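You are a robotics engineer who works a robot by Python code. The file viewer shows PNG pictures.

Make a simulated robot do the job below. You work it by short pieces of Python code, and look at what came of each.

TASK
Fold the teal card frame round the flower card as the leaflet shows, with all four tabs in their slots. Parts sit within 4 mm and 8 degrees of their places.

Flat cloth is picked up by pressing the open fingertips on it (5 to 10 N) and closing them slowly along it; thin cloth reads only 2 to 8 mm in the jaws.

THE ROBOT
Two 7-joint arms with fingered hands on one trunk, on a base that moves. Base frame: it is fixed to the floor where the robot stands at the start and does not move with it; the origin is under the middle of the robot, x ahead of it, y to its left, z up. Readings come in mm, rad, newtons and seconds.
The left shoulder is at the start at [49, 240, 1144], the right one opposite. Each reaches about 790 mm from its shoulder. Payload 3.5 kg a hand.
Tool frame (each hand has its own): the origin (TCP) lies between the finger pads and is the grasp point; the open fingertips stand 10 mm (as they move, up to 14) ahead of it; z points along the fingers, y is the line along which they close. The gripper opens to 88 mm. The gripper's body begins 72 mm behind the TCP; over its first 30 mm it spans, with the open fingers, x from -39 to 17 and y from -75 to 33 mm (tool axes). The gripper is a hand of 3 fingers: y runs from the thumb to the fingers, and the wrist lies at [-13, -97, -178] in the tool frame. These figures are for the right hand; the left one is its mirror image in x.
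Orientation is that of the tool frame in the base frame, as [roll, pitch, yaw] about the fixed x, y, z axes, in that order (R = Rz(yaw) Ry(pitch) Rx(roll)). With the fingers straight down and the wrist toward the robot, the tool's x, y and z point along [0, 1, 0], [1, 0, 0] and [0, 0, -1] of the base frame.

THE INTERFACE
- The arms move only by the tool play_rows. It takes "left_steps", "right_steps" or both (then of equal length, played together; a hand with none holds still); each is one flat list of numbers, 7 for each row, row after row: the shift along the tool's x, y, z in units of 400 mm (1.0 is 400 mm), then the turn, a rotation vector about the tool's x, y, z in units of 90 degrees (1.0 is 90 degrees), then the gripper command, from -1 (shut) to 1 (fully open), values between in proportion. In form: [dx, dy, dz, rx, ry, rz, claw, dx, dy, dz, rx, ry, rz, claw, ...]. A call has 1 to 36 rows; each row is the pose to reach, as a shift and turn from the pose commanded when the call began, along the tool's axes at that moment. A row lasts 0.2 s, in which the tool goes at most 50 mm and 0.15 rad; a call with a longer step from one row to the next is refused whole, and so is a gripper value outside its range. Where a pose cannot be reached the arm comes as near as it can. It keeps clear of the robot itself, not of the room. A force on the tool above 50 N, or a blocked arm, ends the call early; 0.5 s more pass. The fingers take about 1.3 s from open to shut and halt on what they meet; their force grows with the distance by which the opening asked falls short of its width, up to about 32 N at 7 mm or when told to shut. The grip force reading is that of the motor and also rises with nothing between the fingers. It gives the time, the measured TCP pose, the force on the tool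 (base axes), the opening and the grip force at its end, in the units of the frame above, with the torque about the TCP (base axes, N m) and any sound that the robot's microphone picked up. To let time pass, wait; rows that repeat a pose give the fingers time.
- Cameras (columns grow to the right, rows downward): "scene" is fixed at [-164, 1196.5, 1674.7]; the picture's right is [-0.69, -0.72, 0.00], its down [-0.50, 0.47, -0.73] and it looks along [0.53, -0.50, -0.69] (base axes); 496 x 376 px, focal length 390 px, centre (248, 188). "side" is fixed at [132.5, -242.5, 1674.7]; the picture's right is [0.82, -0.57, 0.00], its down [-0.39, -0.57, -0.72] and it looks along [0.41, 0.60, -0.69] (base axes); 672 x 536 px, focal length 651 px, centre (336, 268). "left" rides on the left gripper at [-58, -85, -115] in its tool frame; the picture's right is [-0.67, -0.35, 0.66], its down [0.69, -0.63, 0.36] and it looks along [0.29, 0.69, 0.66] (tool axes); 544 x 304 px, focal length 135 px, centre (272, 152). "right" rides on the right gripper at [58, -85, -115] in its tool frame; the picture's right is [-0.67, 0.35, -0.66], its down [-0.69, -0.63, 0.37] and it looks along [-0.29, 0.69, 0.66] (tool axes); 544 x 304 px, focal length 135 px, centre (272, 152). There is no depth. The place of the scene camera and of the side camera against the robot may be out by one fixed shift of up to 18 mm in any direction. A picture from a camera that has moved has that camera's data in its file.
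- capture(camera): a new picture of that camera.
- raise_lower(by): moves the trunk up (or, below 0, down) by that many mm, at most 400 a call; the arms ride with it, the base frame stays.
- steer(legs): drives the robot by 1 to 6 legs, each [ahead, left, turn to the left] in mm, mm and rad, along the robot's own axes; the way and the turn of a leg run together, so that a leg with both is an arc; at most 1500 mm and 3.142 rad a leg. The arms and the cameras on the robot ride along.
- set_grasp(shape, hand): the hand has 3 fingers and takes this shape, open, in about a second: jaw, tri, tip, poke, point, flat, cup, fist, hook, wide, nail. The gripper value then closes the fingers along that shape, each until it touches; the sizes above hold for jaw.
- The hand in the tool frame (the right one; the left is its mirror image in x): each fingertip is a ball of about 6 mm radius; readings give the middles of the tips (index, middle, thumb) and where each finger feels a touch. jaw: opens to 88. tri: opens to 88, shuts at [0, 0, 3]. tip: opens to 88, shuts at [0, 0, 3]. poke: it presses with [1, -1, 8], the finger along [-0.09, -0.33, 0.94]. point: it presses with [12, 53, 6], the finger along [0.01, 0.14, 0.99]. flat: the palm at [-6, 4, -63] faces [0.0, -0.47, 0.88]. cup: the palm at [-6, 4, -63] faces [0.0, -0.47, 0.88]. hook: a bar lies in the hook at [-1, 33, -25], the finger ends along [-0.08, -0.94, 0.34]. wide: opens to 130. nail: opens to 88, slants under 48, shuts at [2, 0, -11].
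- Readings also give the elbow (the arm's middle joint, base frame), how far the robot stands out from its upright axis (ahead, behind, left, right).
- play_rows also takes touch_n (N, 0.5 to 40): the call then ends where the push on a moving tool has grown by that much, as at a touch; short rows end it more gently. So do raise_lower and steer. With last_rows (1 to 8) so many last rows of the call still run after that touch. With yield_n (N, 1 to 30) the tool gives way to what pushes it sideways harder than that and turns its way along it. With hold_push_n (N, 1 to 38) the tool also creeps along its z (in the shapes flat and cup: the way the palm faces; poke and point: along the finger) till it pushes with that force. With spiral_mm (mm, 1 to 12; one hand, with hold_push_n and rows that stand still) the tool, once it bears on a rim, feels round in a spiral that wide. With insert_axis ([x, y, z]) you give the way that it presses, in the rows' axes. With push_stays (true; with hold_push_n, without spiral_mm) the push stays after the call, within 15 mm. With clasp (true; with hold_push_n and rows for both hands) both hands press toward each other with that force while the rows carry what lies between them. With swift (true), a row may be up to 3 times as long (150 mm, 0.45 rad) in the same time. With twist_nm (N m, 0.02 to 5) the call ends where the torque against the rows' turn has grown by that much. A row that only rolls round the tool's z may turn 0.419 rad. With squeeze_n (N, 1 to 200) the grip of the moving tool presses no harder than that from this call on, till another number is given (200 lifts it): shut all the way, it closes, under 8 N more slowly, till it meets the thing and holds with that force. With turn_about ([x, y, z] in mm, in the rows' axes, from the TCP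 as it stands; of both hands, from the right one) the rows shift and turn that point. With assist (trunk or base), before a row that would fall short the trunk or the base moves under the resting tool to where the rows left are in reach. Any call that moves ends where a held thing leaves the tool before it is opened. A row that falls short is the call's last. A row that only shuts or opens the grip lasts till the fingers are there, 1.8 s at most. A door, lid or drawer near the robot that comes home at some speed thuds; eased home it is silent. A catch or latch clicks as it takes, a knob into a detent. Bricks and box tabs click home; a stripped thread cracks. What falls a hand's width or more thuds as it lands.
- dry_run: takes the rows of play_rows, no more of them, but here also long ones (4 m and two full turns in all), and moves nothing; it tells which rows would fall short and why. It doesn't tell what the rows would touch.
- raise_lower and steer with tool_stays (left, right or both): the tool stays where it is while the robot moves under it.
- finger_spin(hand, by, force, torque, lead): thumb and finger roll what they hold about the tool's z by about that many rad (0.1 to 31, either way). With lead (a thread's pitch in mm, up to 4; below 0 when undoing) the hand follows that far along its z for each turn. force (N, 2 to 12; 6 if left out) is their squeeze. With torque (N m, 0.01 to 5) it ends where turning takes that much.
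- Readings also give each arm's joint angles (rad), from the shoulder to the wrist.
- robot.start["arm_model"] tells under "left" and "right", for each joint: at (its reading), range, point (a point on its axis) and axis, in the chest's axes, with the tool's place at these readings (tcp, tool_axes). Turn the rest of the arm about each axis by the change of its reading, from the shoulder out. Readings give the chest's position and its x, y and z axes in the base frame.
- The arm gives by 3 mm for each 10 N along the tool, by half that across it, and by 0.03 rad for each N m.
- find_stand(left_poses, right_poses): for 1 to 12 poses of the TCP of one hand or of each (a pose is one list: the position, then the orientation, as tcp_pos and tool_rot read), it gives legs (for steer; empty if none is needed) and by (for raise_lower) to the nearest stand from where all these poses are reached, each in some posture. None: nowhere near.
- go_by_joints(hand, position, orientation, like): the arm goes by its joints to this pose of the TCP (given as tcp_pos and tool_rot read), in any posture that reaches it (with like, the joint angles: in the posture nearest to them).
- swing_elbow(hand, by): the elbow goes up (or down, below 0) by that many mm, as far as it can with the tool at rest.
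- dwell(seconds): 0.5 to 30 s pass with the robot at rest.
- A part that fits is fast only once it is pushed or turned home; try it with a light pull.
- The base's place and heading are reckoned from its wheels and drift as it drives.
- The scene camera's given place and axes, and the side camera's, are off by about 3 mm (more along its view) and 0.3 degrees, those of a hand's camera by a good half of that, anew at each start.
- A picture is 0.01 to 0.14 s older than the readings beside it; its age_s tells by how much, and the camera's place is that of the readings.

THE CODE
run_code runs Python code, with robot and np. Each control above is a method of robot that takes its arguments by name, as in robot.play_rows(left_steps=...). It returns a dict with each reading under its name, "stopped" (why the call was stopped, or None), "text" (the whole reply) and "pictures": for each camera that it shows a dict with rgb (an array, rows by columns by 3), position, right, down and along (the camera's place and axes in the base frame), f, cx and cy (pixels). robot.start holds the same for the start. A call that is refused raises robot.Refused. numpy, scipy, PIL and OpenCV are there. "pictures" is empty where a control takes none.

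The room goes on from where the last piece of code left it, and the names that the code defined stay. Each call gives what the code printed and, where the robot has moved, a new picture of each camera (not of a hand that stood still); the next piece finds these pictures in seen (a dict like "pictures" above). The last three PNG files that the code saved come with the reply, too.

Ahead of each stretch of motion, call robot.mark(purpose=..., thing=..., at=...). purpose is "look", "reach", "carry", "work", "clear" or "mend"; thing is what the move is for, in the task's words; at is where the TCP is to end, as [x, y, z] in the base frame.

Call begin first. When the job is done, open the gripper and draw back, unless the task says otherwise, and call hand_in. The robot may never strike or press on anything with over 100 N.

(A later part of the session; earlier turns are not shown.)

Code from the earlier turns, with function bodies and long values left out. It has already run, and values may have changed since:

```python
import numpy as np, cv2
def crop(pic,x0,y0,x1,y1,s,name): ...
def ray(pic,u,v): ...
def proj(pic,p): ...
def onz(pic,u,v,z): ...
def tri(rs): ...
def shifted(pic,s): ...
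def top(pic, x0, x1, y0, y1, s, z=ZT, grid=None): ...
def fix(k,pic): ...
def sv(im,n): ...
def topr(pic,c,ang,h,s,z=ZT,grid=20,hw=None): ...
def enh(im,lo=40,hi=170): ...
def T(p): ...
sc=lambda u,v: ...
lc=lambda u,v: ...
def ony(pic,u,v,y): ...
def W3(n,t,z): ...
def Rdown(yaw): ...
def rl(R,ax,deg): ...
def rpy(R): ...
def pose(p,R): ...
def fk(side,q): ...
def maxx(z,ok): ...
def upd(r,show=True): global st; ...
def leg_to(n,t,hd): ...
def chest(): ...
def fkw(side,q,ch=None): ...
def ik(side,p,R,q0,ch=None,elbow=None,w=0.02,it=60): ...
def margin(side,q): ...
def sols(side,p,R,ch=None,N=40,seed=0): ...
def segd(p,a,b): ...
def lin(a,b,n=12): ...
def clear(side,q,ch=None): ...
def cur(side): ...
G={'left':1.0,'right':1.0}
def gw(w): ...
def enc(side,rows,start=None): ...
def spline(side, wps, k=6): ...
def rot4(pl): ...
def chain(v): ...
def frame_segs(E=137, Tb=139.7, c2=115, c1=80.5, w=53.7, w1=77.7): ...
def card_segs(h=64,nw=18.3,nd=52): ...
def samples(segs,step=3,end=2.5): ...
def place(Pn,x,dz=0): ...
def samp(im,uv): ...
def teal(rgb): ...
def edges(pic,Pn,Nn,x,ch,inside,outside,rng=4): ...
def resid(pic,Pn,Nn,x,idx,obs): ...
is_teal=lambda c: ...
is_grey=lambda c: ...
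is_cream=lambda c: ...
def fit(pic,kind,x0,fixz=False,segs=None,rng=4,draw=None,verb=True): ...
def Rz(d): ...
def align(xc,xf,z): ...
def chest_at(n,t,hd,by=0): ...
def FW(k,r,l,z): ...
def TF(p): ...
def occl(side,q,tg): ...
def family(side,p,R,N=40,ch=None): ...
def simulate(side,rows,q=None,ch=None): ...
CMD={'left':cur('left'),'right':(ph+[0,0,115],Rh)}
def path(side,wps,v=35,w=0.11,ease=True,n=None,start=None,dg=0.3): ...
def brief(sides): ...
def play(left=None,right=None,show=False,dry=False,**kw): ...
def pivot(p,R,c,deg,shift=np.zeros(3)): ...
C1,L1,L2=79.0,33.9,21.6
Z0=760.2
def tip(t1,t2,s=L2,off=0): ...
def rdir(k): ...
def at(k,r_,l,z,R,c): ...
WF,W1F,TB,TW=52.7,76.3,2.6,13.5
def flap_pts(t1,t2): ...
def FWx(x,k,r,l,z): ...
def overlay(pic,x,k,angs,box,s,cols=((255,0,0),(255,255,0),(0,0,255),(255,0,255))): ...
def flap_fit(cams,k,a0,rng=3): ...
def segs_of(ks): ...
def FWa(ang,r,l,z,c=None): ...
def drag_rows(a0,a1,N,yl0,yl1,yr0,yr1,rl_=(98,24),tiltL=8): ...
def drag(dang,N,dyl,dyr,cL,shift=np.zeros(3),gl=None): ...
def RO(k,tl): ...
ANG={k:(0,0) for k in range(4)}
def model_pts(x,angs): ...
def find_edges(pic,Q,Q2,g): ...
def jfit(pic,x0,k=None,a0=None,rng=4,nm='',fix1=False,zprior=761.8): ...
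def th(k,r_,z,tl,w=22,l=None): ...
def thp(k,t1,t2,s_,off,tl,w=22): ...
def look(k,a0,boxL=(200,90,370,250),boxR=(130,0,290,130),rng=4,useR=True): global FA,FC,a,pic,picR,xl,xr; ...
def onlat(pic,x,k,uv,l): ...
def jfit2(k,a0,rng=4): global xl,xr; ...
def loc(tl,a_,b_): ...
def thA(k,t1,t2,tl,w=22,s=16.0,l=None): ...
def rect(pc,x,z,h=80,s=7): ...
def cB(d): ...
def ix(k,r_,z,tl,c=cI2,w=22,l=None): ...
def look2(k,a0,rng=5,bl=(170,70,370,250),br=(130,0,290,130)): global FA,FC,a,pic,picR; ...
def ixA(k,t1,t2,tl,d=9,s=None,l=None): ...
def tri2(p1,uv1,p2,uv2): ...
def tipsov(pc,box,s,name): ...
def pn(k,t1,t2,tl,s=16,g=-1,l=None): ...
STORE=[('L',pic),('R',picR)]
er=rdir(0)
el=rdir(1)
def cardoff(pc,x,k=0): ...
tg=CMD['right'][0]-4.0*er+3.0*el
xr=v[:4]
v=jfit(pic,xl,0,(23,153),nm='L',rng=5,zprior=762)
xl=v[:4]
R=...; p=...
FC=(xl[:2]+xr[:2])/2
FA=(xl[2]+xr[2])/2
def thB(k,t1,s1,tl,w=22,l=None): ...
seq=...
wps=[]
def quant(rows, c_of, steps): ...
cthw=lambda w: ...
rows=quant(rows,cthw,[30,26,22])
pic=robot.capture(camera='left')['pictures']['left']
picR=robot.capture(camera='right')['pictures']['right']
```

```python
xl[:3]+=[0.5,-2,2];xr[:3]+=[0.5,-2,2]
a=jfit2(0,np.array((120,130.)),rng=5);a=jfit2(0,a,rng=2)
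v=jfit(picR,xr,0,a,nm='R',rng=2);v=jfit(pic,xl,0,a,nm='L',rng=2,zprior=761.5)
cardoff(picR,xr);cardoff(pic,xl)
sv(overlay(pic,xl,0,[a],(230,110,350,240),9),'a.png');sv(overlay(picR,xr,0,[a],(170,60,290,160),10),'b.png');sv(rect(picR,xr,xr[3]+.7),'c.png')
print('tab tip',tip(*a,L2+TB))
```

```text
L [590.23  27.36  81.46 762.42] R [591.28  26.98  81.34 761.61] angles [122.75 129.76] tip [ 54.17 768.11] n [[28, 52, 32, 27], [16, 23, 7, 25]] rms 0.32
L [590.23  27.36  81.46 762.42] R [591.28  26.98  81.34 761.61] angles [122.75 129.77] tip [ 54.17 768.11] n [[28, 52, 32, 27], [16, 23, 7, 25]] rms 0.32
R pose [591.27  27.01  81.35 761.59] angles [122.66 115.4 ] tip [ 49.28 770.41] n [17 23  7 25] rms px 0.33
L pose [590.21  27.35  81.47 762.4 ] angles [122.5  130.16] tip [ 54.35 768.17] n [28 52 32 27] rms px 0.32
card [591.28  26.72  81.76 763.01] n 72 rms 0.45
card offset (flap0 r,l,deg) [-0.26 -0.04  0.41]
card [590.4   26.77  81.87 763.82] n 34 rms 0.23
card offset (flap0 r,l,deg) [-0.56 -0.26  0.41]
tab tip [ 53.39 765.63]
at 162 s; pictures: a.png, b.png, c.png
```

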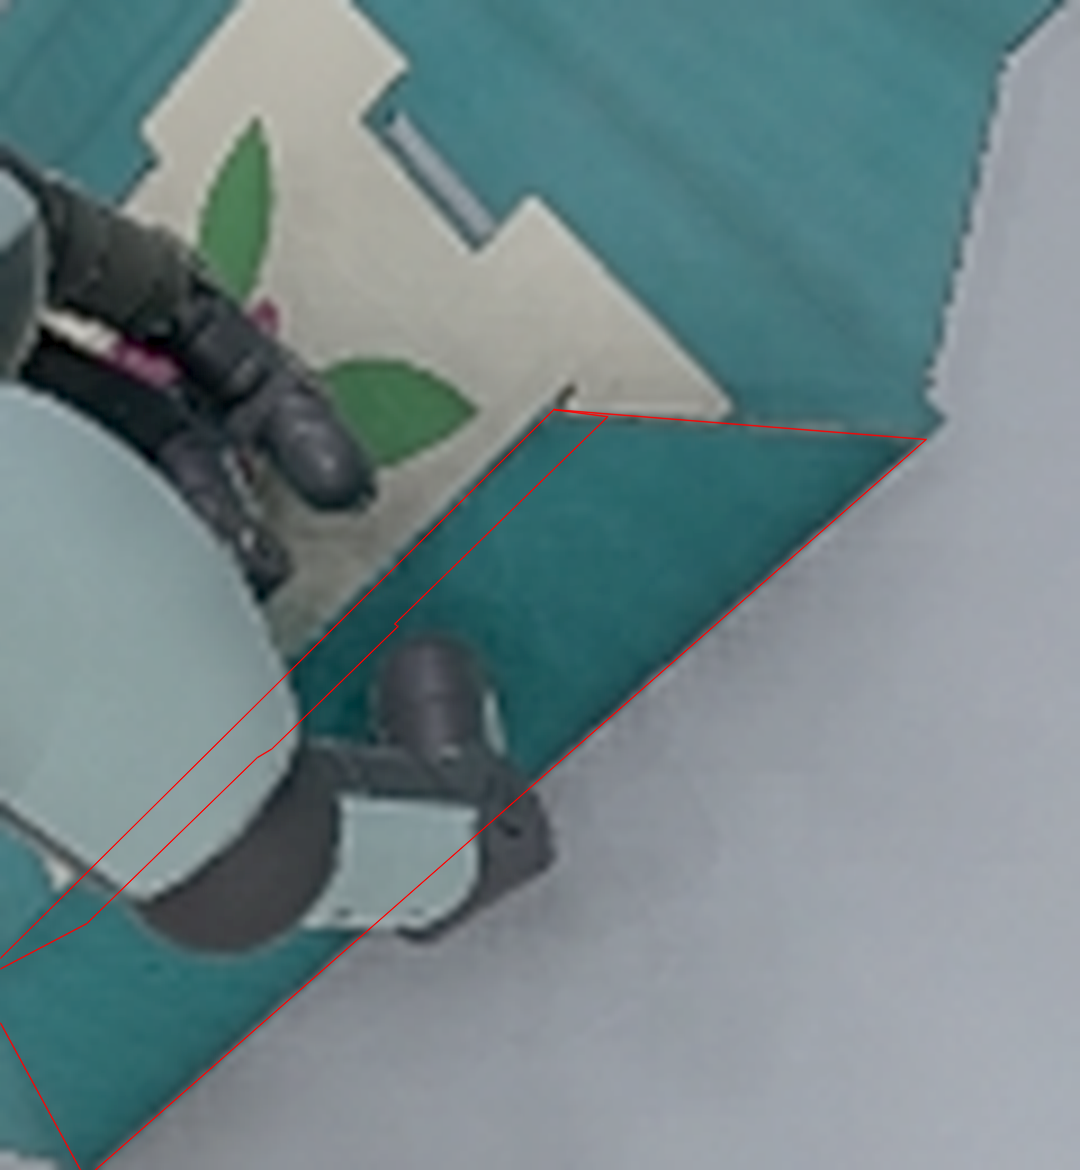

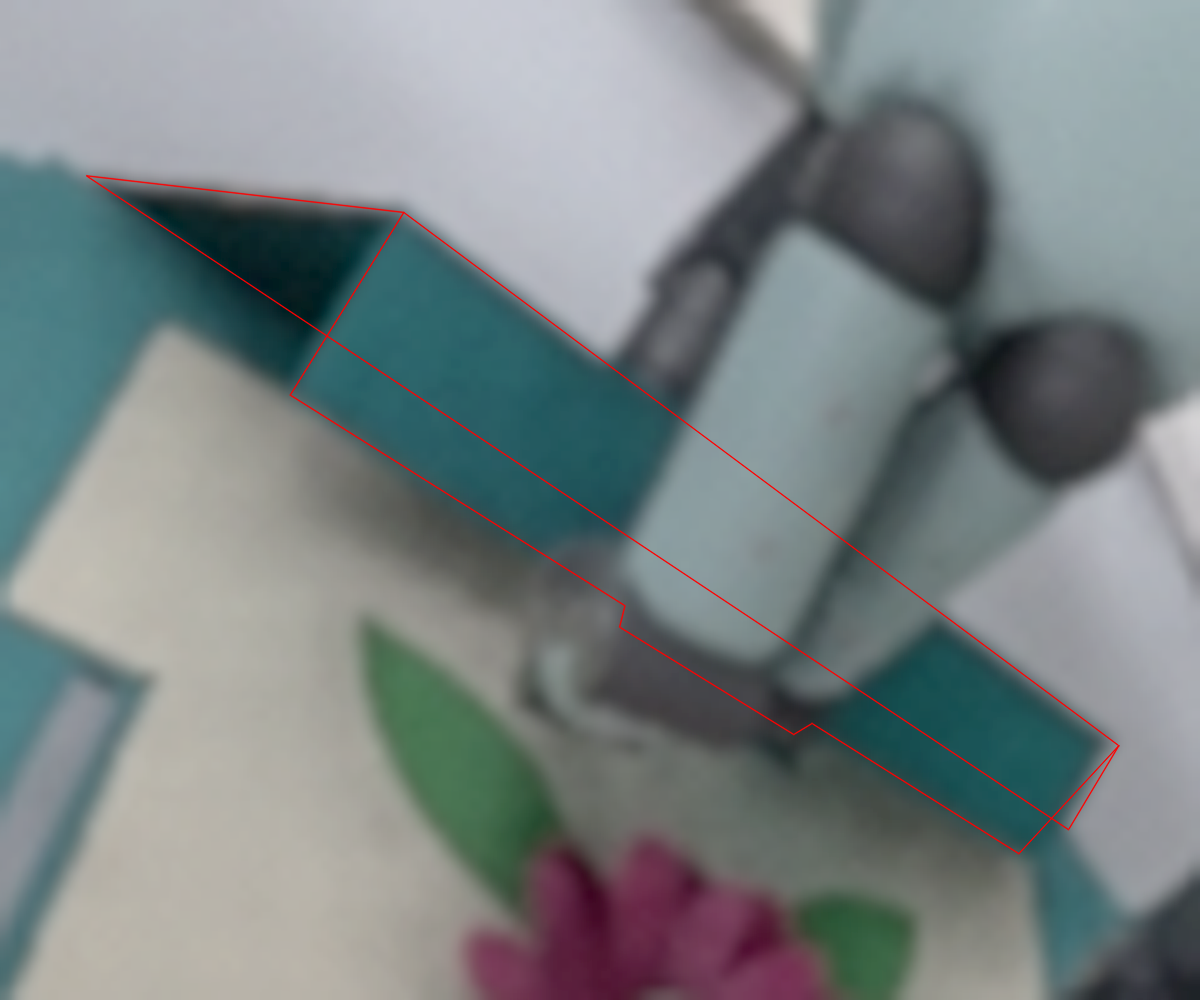

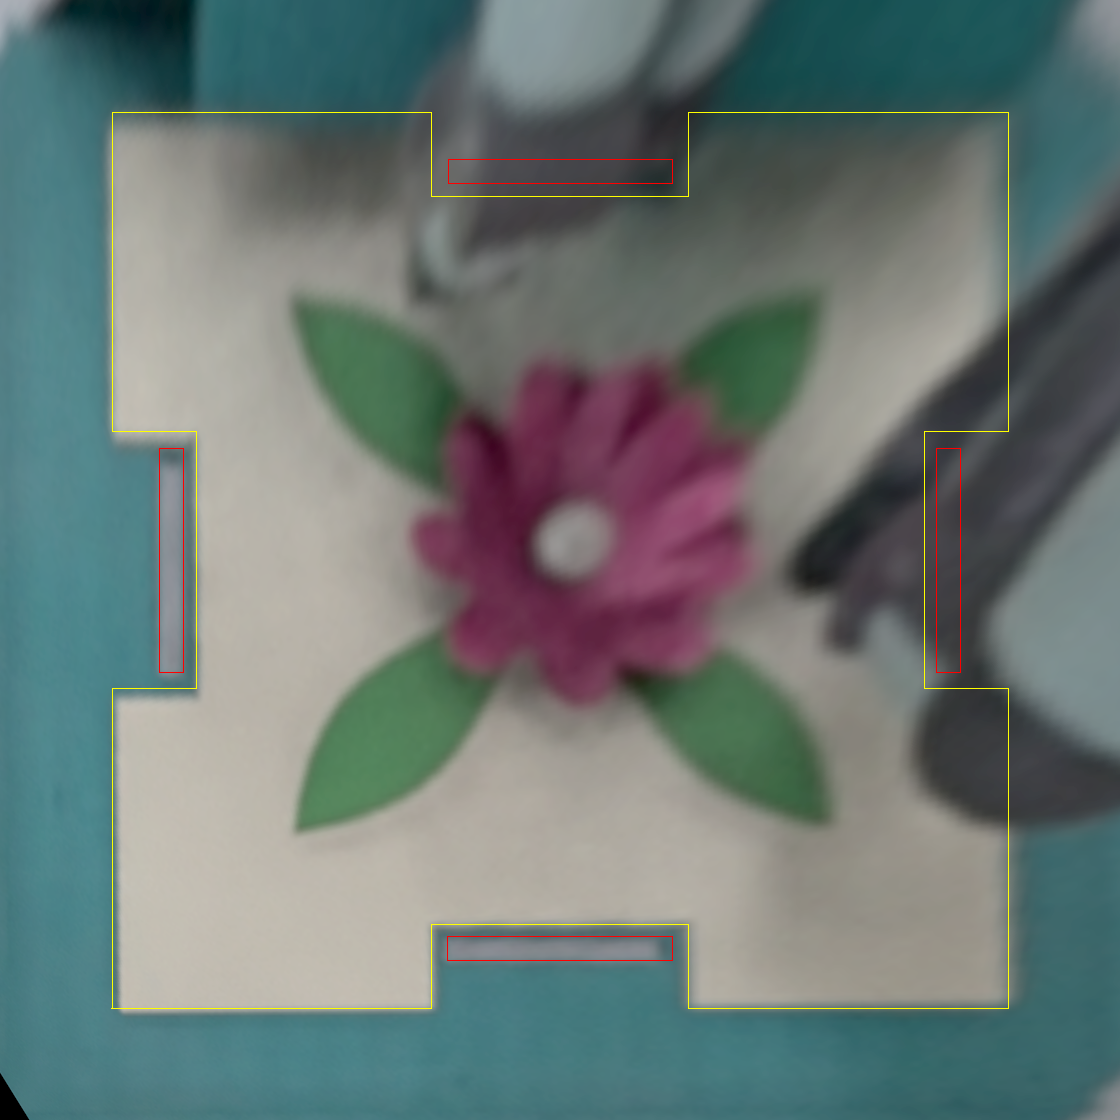

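```python
q=onlat(pic,xl,0,(293.9,153),52.7);ap=onlat(pic,xl,0,(230+556/9,110+408/9),52.7);print(q,ap)
for t2 in (110,115,120,125,130):
    b=tip(122.5,t2);print(t2,b,(proj(pic,FWx(xl,0,b[0],52.7,b[1])[None])[0]-[230,110])*9,(proj(picR,np.array([FWx(xr,0,b[0],l_,b[1]) for l_ in (52.7,-52.7)]))-[170,60]).round(1)*10)
sv(overlay(pic,xl,0,[(122.5,116)],(275,135,345,175),15),'a.png');sv(overlay(picR,xr,0,[(122.5,116)],(170,60,290,160),10),'b.png')
```

```text
[ 50.33 771.84] [ 59.97 787.38]
110 [ 47.64 771.65] [563.56 372.69] [[ 289.  406.]
 [1040.  875.]]
115 [ 49.18 770.57] [574.76 383.47] [[ 288.  405.]
 [1034.  870.]]
120 [ 50.81 769.63] [585.85 394.45] [[ 288.  402.]
 [1028.  865.]]
125 [ 52.52 768.84] [596.78 405.57] [[ 289.  398.]
 [1023.  859.]]
130 [ 54.29 768.19] [607.5  416.81] [[ 290.  393.]
 [1019.  852.]]
at 162 s; pictures: a.png, b.png
```

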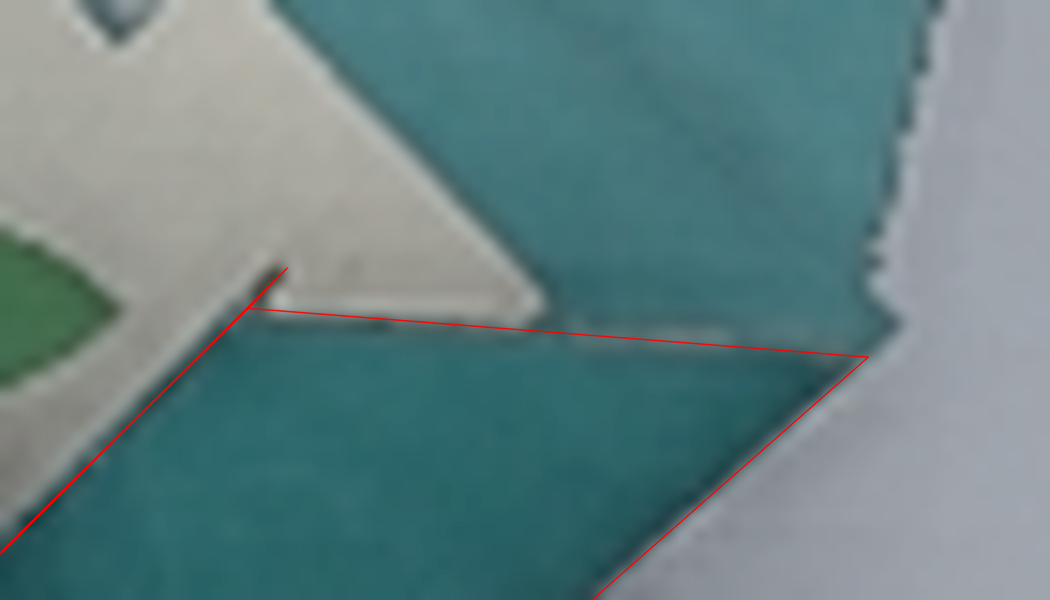

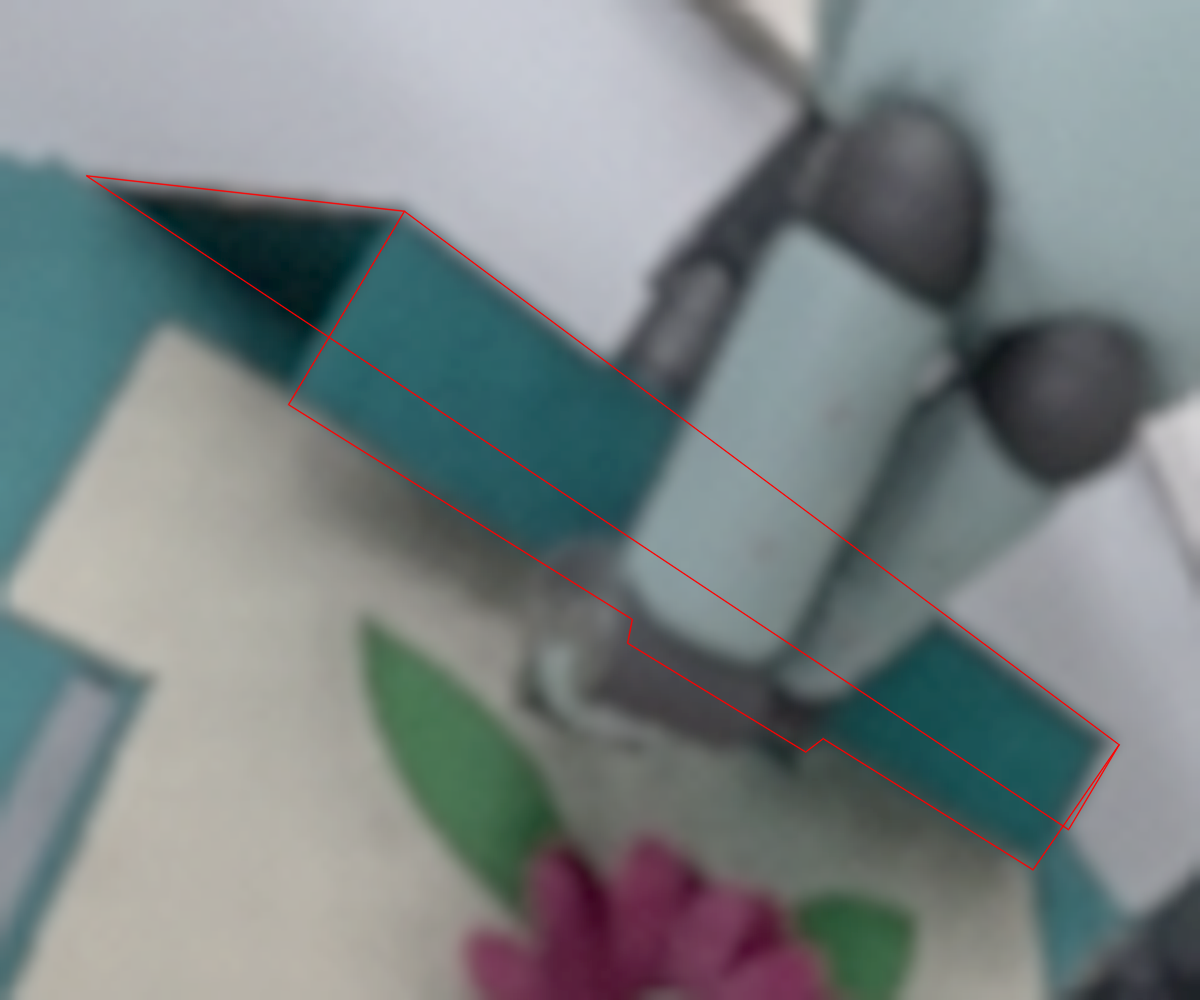

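```python
FA=(xl[2]+xr[2])/2;KO=2.3
FC=(xl[:2]+xr[:2])/2+KO*np.array([np.cos(np.radians(FA)),np.sin(np.radians(FA))]);print(FC,FA)
brief(['left'])
def thN(k,t1,s1,tl,w,l=None):
    t=np.radians(t1);nrm=np.array([np.sin(t),-np.cos(t)])
    q=np.array([C1+s1*np.cos(t),Z0+s1*np.sin(t)])+0.8*nrm-loc(tl,4.3,7.5)
    return th(k,q[0],q[1],tl,w,l),q
print('cmd thumb',TF(CMD['left'][0]+CMD['left'][1]@cthw(22)))
wps=[]
for s_ in [(124,21,9.5,17.5),(126.5,21.8,11,13),(129,22.6,12.5,9),(131,23.3,14,9)]:
    r_,q=thN(0,*s_);wps.append(r_);print(s_,q.round(1))
rows=[]
for w_ in wps: rows+=[w_,w_]
rows=rows[:1]+rows[2:3]+rows[4:]
robot.mark(purpose='work',thing='tab of the far flap into its slot',at=rows[-1][0].tolist())
r=play(left=rows+[rows[-1]],squeeze_n=7)
pic=robot.capture(camera='left')['pictures']['left'];picR=robot.capture(camera='right')['pictures']['right']
sv(overlay(pic,xl,0,[(131,118)],(230,110,350,240),9),'a.png');sv(overlay(picR,xr,0,[(131,118)],(170,60,290,160),10),'b.png')
```

```text
[591.1   29.45] 81.39997781199213
left TF [ 54.9  20.8 772.6] dev [-0.7 -1.5  0.5] F [0.4 2.2 0.4] w 22.8 gf 0.1 elb [ 481.  415. 1008.] q [1.124, 0.459, -1.213, 1.518, 1.686, -1.227, -0.262]
   tips [[-2.4, 17.5, -10.1], [-2.5, -18.9, -11.4]] -> idx [ 36.2  23.7 780.1] th [ 72.1  22.9 786.6]
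cmd thumb [ 71.89  21.52 786.03]
(124, 21, 9.5, 17.5) [ 70.9 786.2]
(126.5, 21.8, 11, 13) [ 69.5 786.4]
(129, 22.6, 12.5, 9) [ 68.  786.5]
(131, 23.3, 14, 9) [ 66.7 786.6]
t 164.0 stopped: None {'left_mean force': [0.21, 1.9, 1.24], 'left_touch': [[0.2, 3.8, -6.4], None, [0.8, -6.3, -5.5]], 'right_mean force': [0.34, -1.72, 7.2], 'right_still pressing with': 7, 'right_touch': [[2.6, 5.1, 8.3], None, None], "left joints allow a turn about the tool's z of": [1.571, -2.269]}
left TF [ 58.   21.8 772.7] dev [ 0.5 -1.3  0. ] F [-0.5  2.3  2. ] w 7.7 gf 2.4 elb [ 491.  404. 1020.] q [1.18, 0.44, -1.265, 1.527, 1.651, -1.29, -0.122]
   tips [[-2.8, 9.0, -11.1], [-1.8, -11.2, -11.2]] -> idx [ 46.5  24.6 781.3] th [ 66.1  23.7 786.3]
   left touch at [[52.7, 21.6, 778.0], '-', [62.7, 21.1, 779.6]]
   right touch at [[0.1, -35.9, 761.9], '-', '-']
at 164 s; pictures: scene, left, side, a.png, b.png
```

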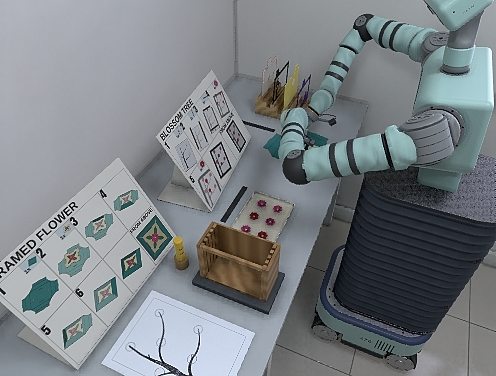

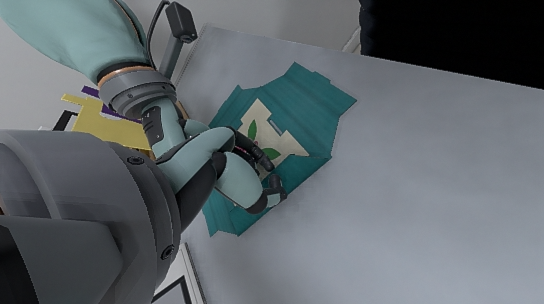

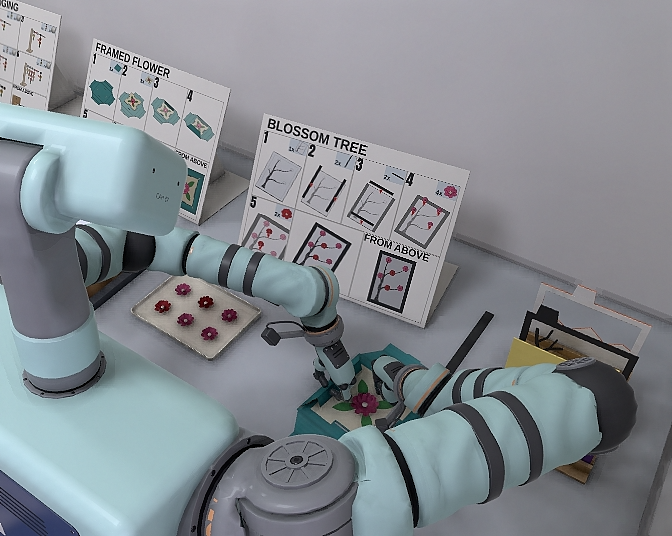

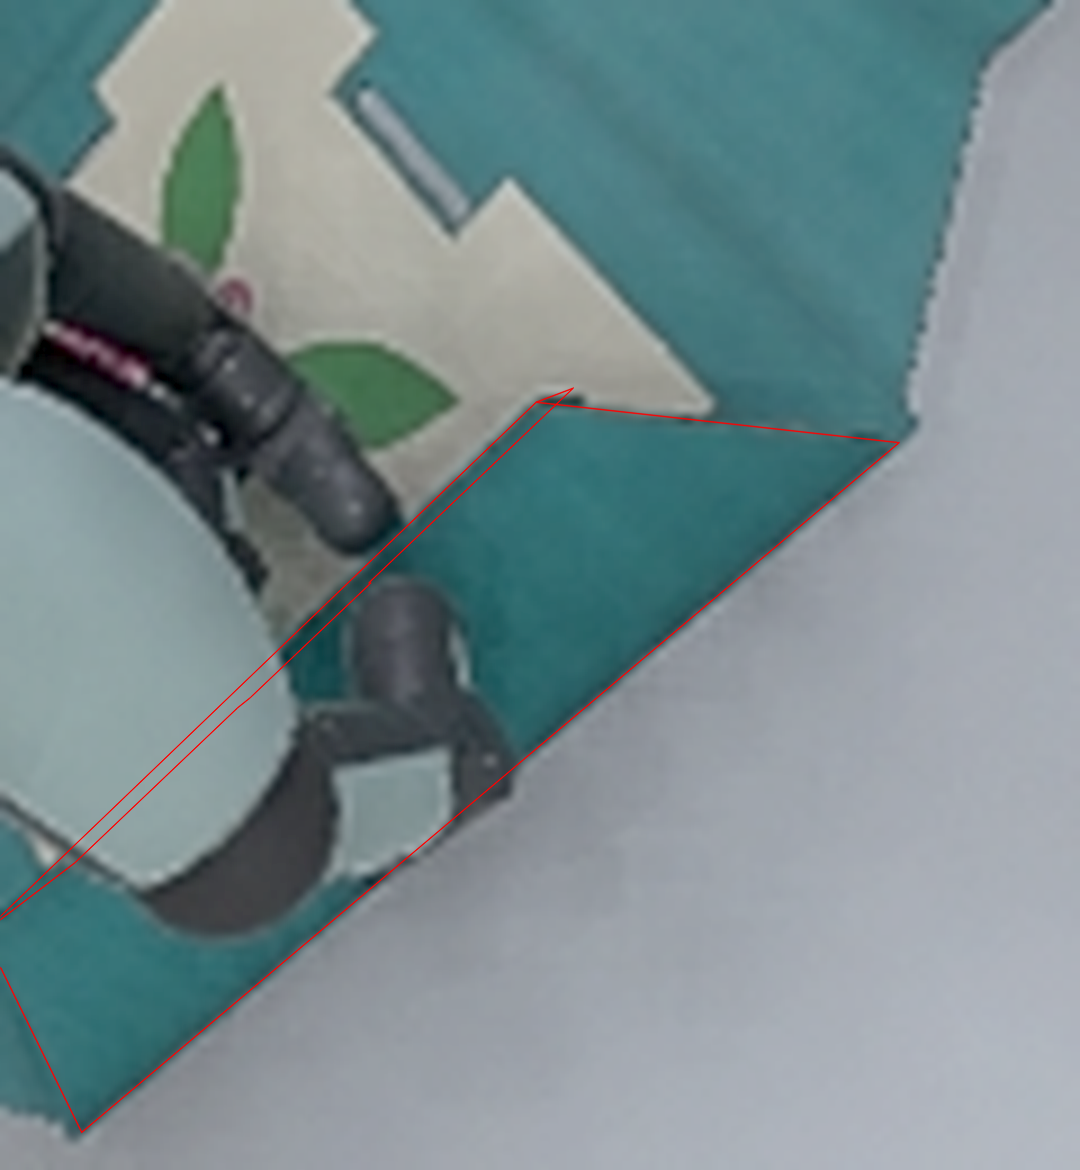

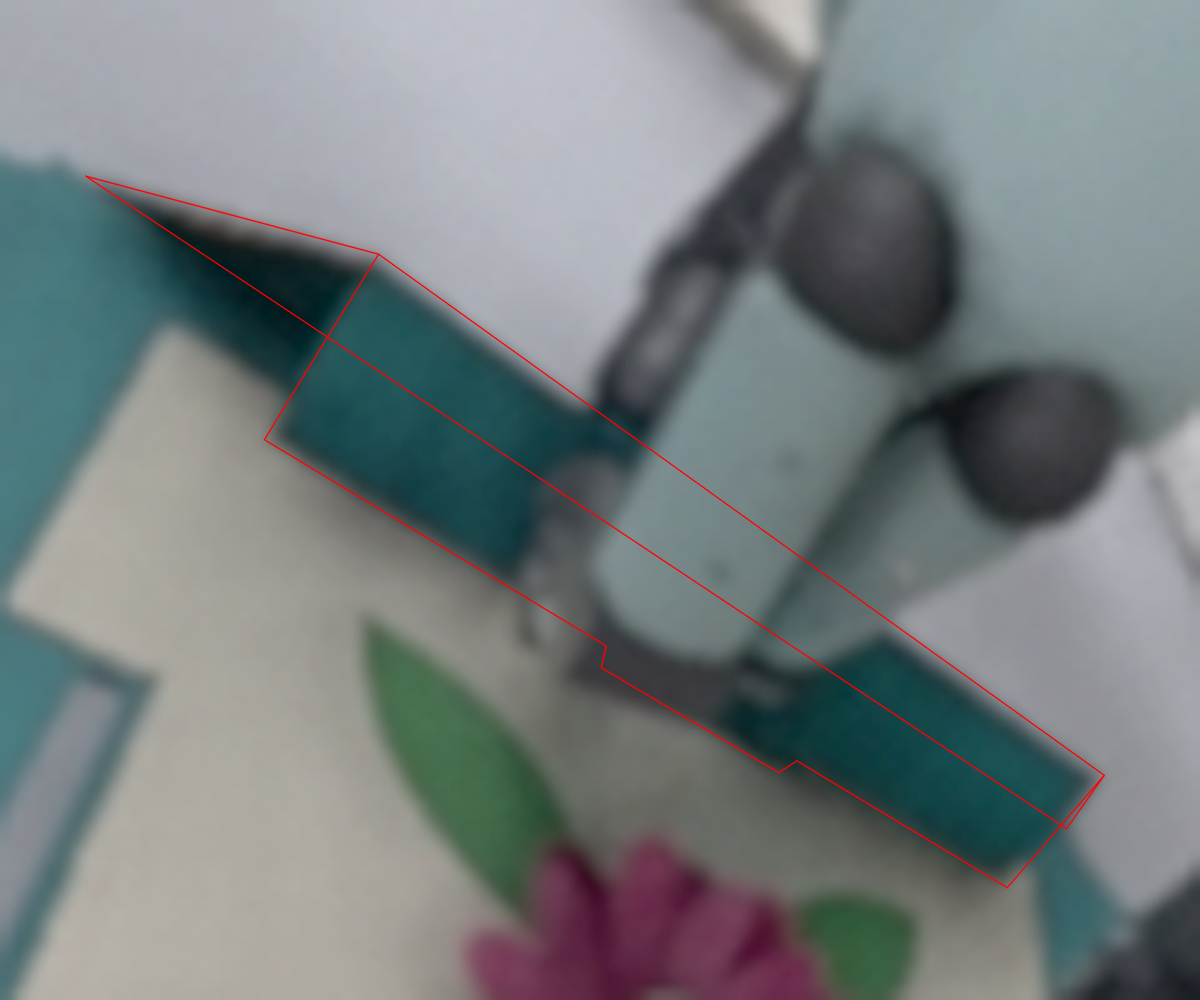

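```python
er=rdir(0)
p0,R0=CMD['left'];rows=[(p0+er*d_,R0,G['left']) for d_ in (0,0.3,0.7,1.1,1.5,1.9,2.2,2.2,2.2)]
r=play(left=rows,hold_push_n=5.5)
print(r['text'][:300])
pic=robot.capture(camera='left')['pictures']['left'];picR=robot.capture(camera='right')['pictures']['right']
sv(overlay(pic,xl,0,[(135,135)],(230,110,350,240),9),'a.png');sv(overlay(picR,xr,0,[(135,135)],(170,60,290,160),10),'b.png')
```

```text
t 165.0 stopped: stopped in row 3 (left hand): the held thing left the tool; the commanded pose is now the measured one {'left_touch': [None, None, [1.1, -9.3, -6.0]], 'right_still pressing with': 7, 'right_touch': [[3.2, 5.1, 7.9], None, None], "left joints allow a turn about the tool's z of": [1.571, -2.269], 'stopped in row 3 (left hand)': 'the held thing left the tool; the commanded pose is now the measured one'}
left TF [ 58.5  21.7 773. ] dev [0. 0. 0.] F [-0.7  1.3  1.3] w 10.2 gf 0.0 elb [ 491.  404. 1020.] q [1.178, 0.443, -1.265, 1.527, 1.651, -1.288, -0.126]
   tips [[-3.3, 11.6, -10.6], [-2.0, -12.5, -10.7]] -> idx [ 44.7  25.  780.5] th [ 68.1  23.7 786.4]
   left touch at ['-', '-', [66.1, 20.6, 781.1]]
   right touch at [[0.2, -35.4, 762.2], '-', '-']
clock: 165.0
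left_tcp_pos: [497.1, 309.3, 773.0]
left_tool_rot: [-2.896, -0.003, 0.253]
left_contact_force: [-1.1, 0.9, 1.3]
left_ft_torque: [0.03, 0.03, 0.0]
left_gripper_width: 10.2
left_grasp_force: 0.0
left_shape: nail
left_fingertips: [[-3.3, 11.6, -10.6], [6.4, -2.9, -40.5], [-2.0, -12.5, -10.
at 165 s; pictures: scene, side, a.png, b.png
```

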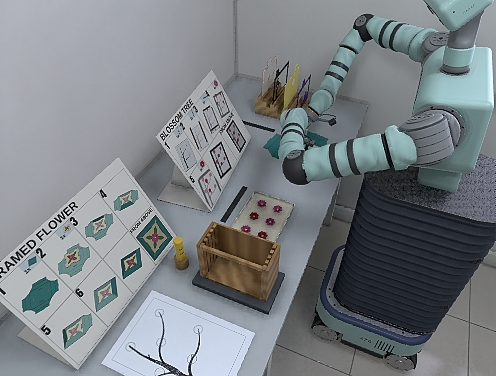

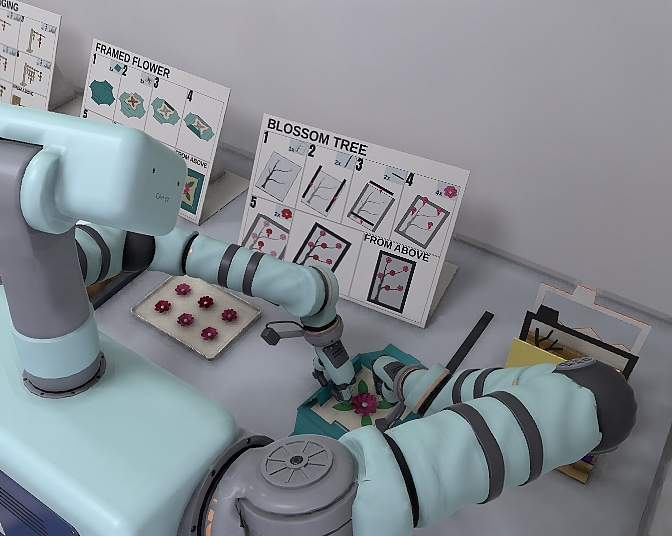

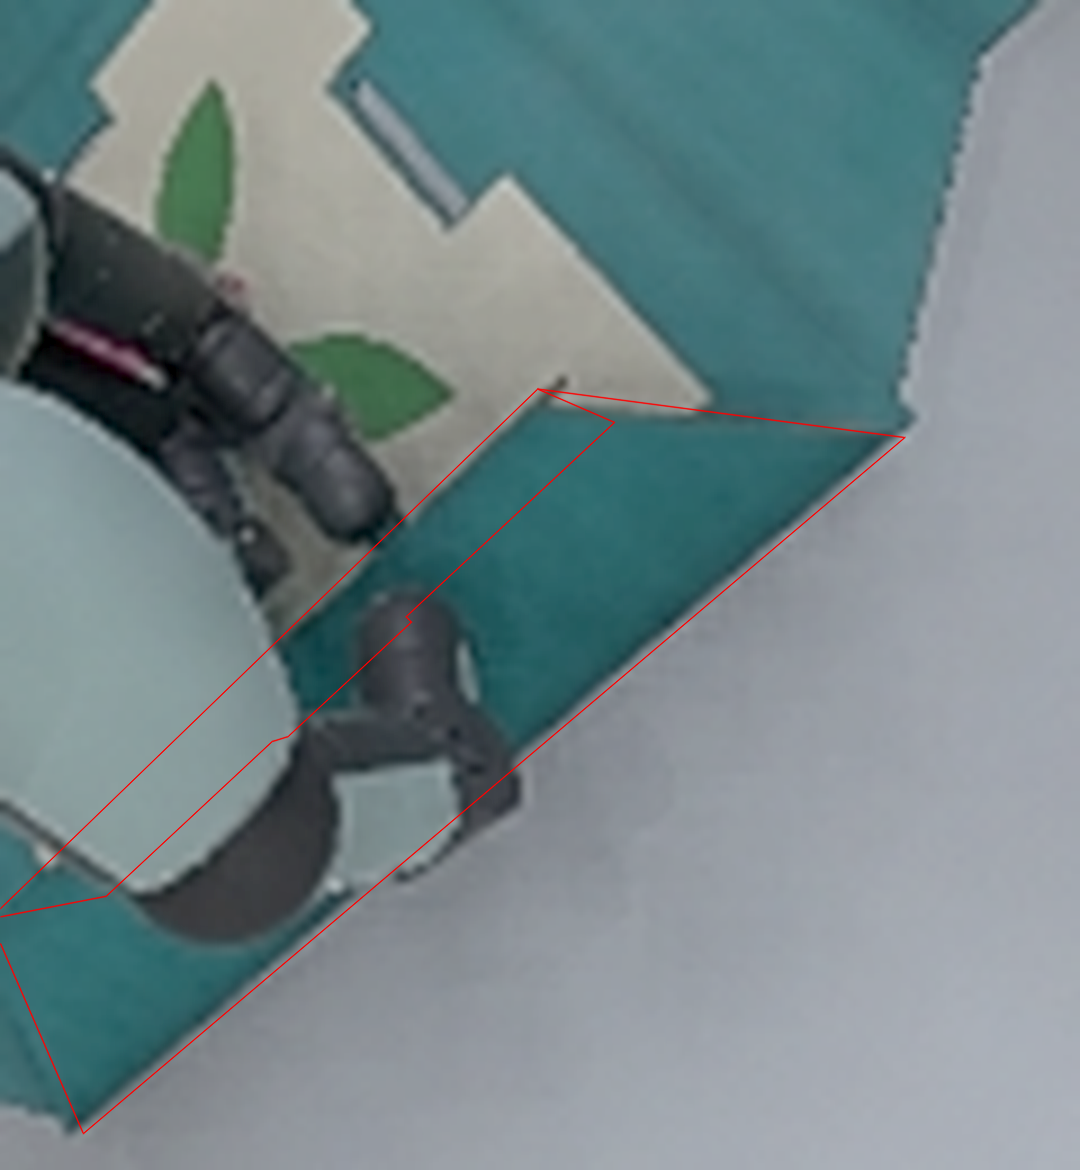

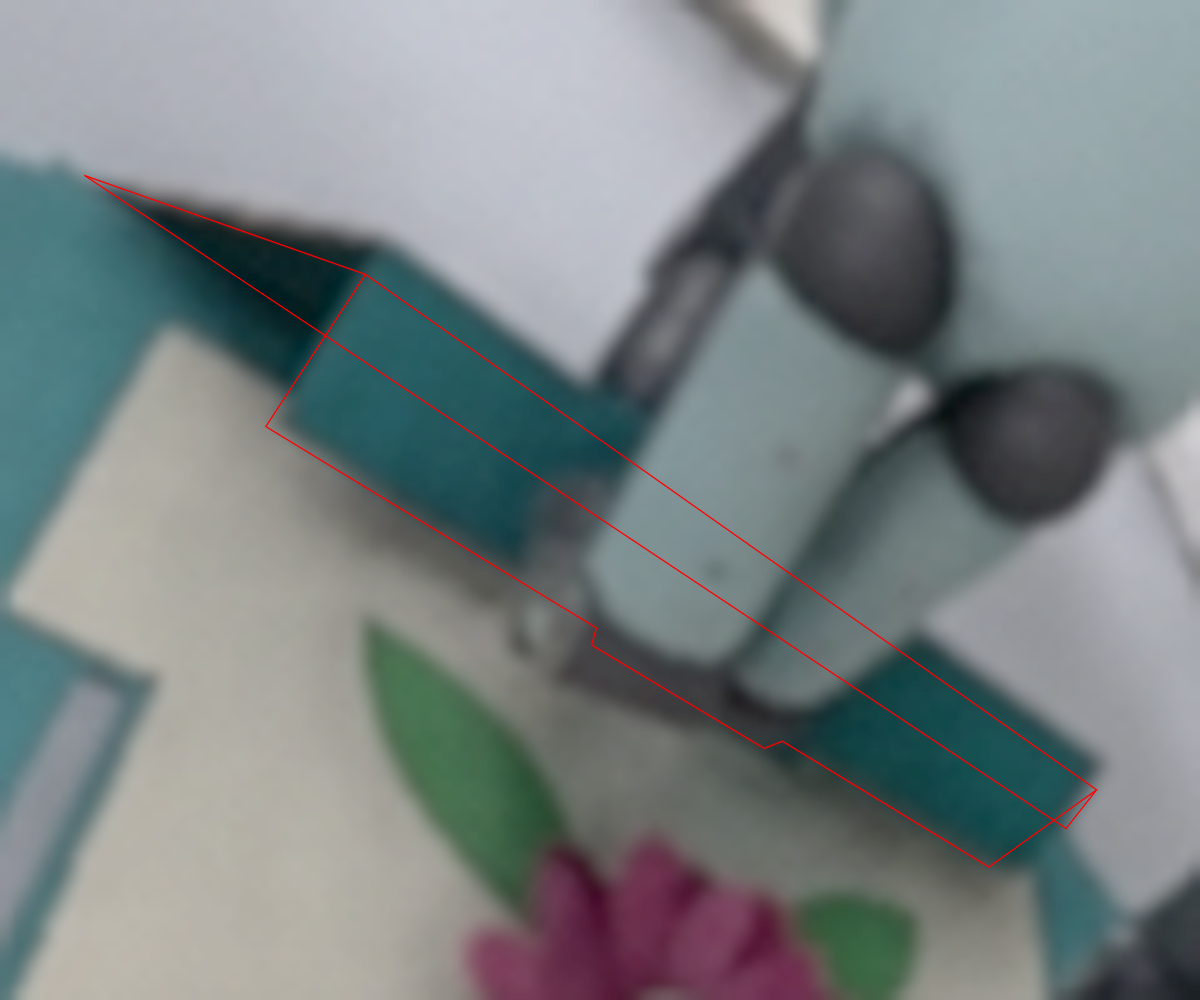

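```python
p0,R0=CMD['left'];G['left']=gw(10.2);ez=np.array([0,0,1.])
rows=[(p0+er*o_+ez*d_,R0,G['left']) for o_,d_ in ((0,-1),(0,-2.5),(0.2,-4.2),(0.9,-5.3),(1.6,-6.3),(2.3,-7.2),(2.3,-7.2),(2.3,-7.2))]
r=play(left=rows)
pic=robot.capture(camera='left')['pictures']['left'];picR=robot.capture(camera='right')['pictures']['right']
sv(overlay(pic,xl,0,[(135,135)],(230,110,350,240),9),'a.png');sv(overlay(picR,xr,0,[(135,135)],(170,60,290,160),10),'b.png')
```

```text
t 167.0 stopped: None {'left_mean force': [-0.42, 0.2, 7.31], 'left_touch': [[0.7, 7.2, -6.0], None, [1.0, -7.3, -5.5]], 'right_mean force': [0.14, -1.9, 7.19], 'right_still pressing with': 7, 'right_touch': [[3.4, 5.6, 7.4], None, None], "left joints allow a turn about the tool's z of": [1.571, -2.269]}
left TF [ 59.7  21.5 767.4] dev [ 0.  -1.1  1.6] F [-1.8  1.1  6.6] w 12.1 gf 5.0 elb [ 489.  406. 1015.] q [1.169, 0.44, -1.265, 1.515, 1.646, -1.279, -0.141]
   tips [[-3.3, 10.3, -10.8], [-2.5, -12.3, -12.3]] -> idx [ 47.1  24.8 775.4] th [ 68.7  24.1 782.3]
   left touch at [[51.3, 20.8, 771.5], '-', [65.5, 20.5, 774.5]]
   right touch at [[0.5, -35.2, 762.8], '-', '-']
at 167 s; pictures: scene, left, side, a.png, b.png
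```

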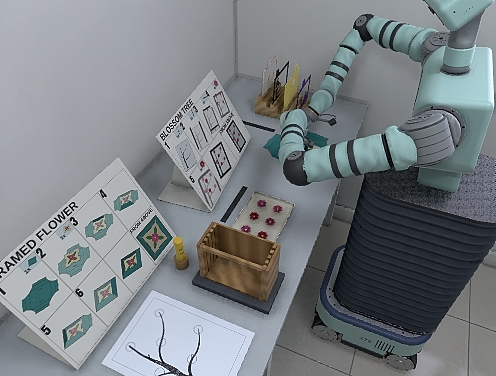

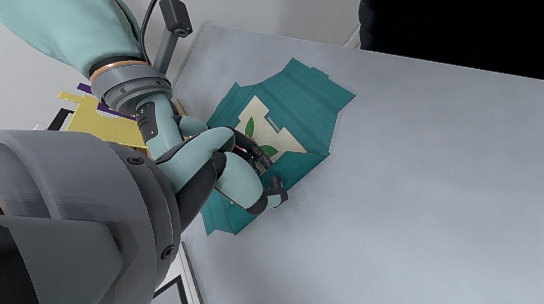

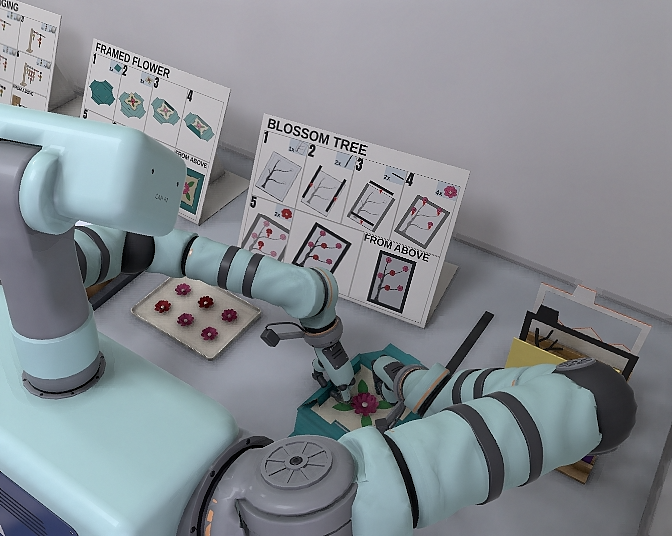

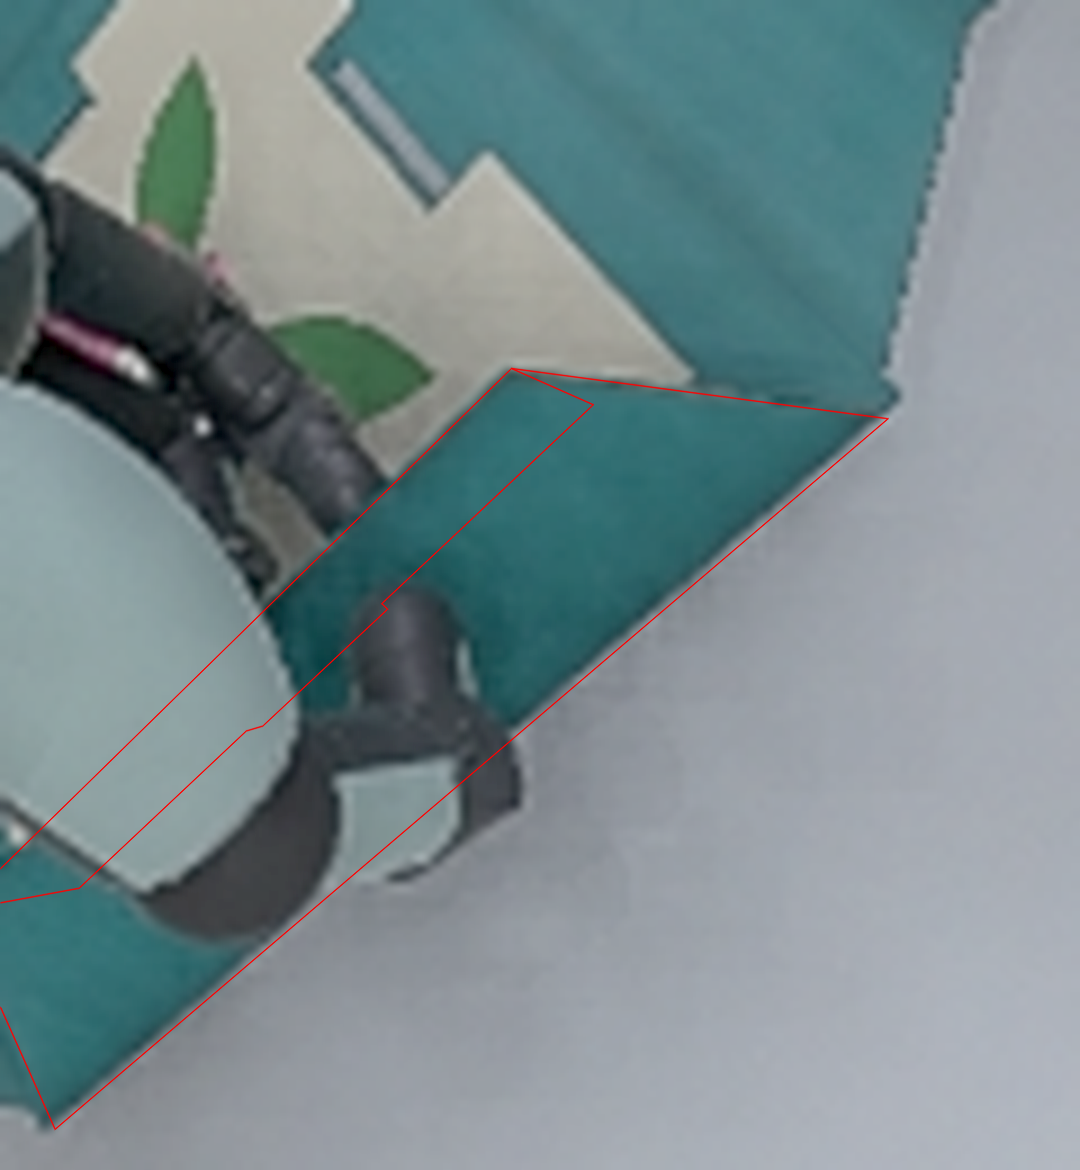

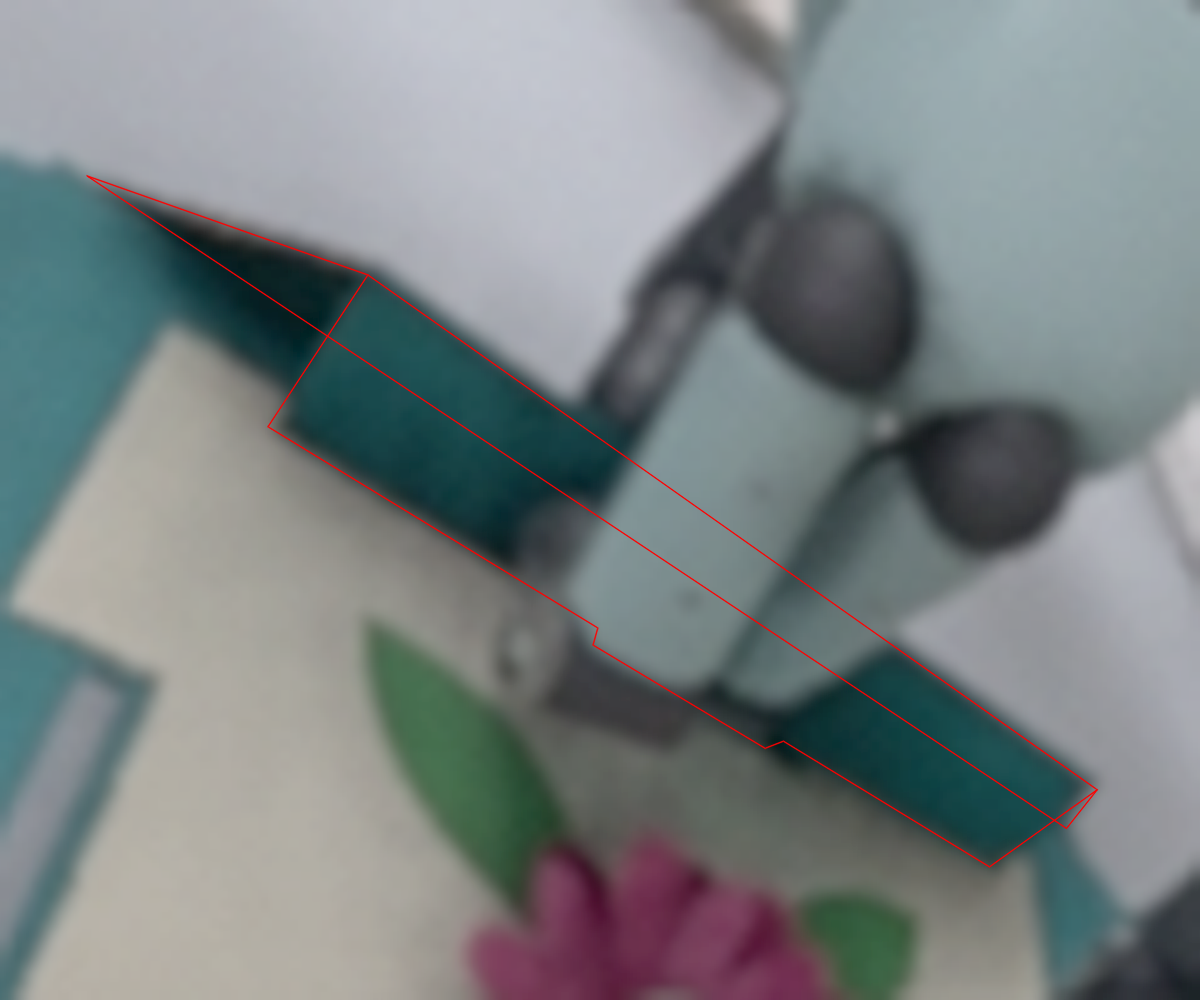

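```python
print(r['text'])
STORE+=[('L',pic),('R',picR)]
def edgeoff(pc,x,k,pts,g=4):
    # offset (px) of the red-channel edge from a model line, in mm of height
    out=[]
    for (r_,l_,z_) in pts:
        Q=FWx(x,k,r_,l_,z_);zs=np.linspace(-6,6,49);uv=proj(pc,Q[None]+np.outer(zs,[0,0,1]))
        v=samp(pc['rgb'][...,0].astype(float),uv);gr=np.abs(np.gradient(v));w_=gr**3;out.append((zs*w_).sum()/w_.sum())
    return np.round(out,1)
a=jfit2(0,np.array((134,135.)),rng=2)
print('R apex',edgeoff(picR,xr,0,[(55,l_,784.2) for l_ in (48,42,36,30,-30,-36,-42,-48)]))
print('R low ',edgeoff(picR,xr,0,[(55,l_,762.6) for l_ in (48,42,36,30,24,-22,-28,-34,-40,-46)]))
print('L apex',edgeoff(pic,xl,0,[(55,l_,784.2) for l_ in (48,42,36,32,14,12)]))
crop(picR,185,75,285,155,12,'a.png')
ps=robot.capture(camera='side')['pictures']['side'];crop(ps,290,345,390,430,12,'b.png')
```

```text
clock: 167.0
left_tcp_pos: [497.0, 310.5, 767.4]
left_tool_rot: [-2.896, -0.005, 0.254]
left_contact_force: [-2.1, 0.3, 6.6]
left_mean force: [-0.42, 0.2, 7.31]
left_ft_torque: [0.03, 0.01, 0.01]
left_gripper_width: 12.1
left_grasp_force: 5.0
left_shape: nail
left_fingertips: [[-3.3, 10.3, -10.8], [6.8, -3.5, -45.6], [-2.5, -12.3, -12.3]]
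left_touch: [[0.7, 7.2, -6.0], -, [1.0, -7.3, -5.5]]
left_joint angles: [1.169, 0.44, -1.265, 1.515, 1.646, -1.279, -0.141]
left_elbow: [291.9, 564.8, 1015.2]
right_tcp_pos: [568.7, 259.7, 768.9]
right_tool_rot: [2.929, 0.005, 2.968]
right_contact_force: [0.3, -1.3, 7.5]
right_mean force: [0.14, -1.9, 7.19]
right_still pressing with: 7
right_ft_torque: [0.05, -0.01, 0.0]
right_gripper_width: 0.0
right_grasp_force: 0.1
right_shape: poke
right_fingertips: [[1.2, 2.8, 3.1], [-8.4, -2.4, -39.4], [5.9, -1.6, -34.7]]
right_touch: [[3.4, 5.6, 7.4], -, -]
right_joint angles: [1.477, 0.953, -2.028, 1.834, -0.433, -0.295, 2.086]
right_elbow: [556.2, -67.7, 1137.2]
left joints allow a turn about the tool's z of: [1.571, -2.269]
trunk travel left (down, up): [-225.0, 229.0]
robot x, y, heading: [96.8, 171.4, 0.407]
stands out: [498.0, 255.0, 342.0, 479.0]
chest position: [113.0, 174.5, 1148.6]
chest axes: [[0.9071, 0.3966, -0.1414], [-0.4005, 0.9163, 0.0006], [0.1298, 0.056, 0.99]]
L [590.4   26.49  81.53 762.1 ] R [591.79  26.64  81.39 762.04] angles [131.37 123.73] tip [ 51.04 764.77] n [[24, 52, 37, 22], [14, 23, 7, 25]] rms 0.3
R apex [1.2 1.  1.  4.3 0.7 0.7 0.7 0.5]
R low  [-0.4 -0.5 -0.3 -0.3 -1.2 -1.8 -1.5 -1.2 -1.  -0.8]
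L apex [-0.7 -0.5  1.1  1.8  2.7  2.6]
at 167 s; pictures: a.png, b.png
```

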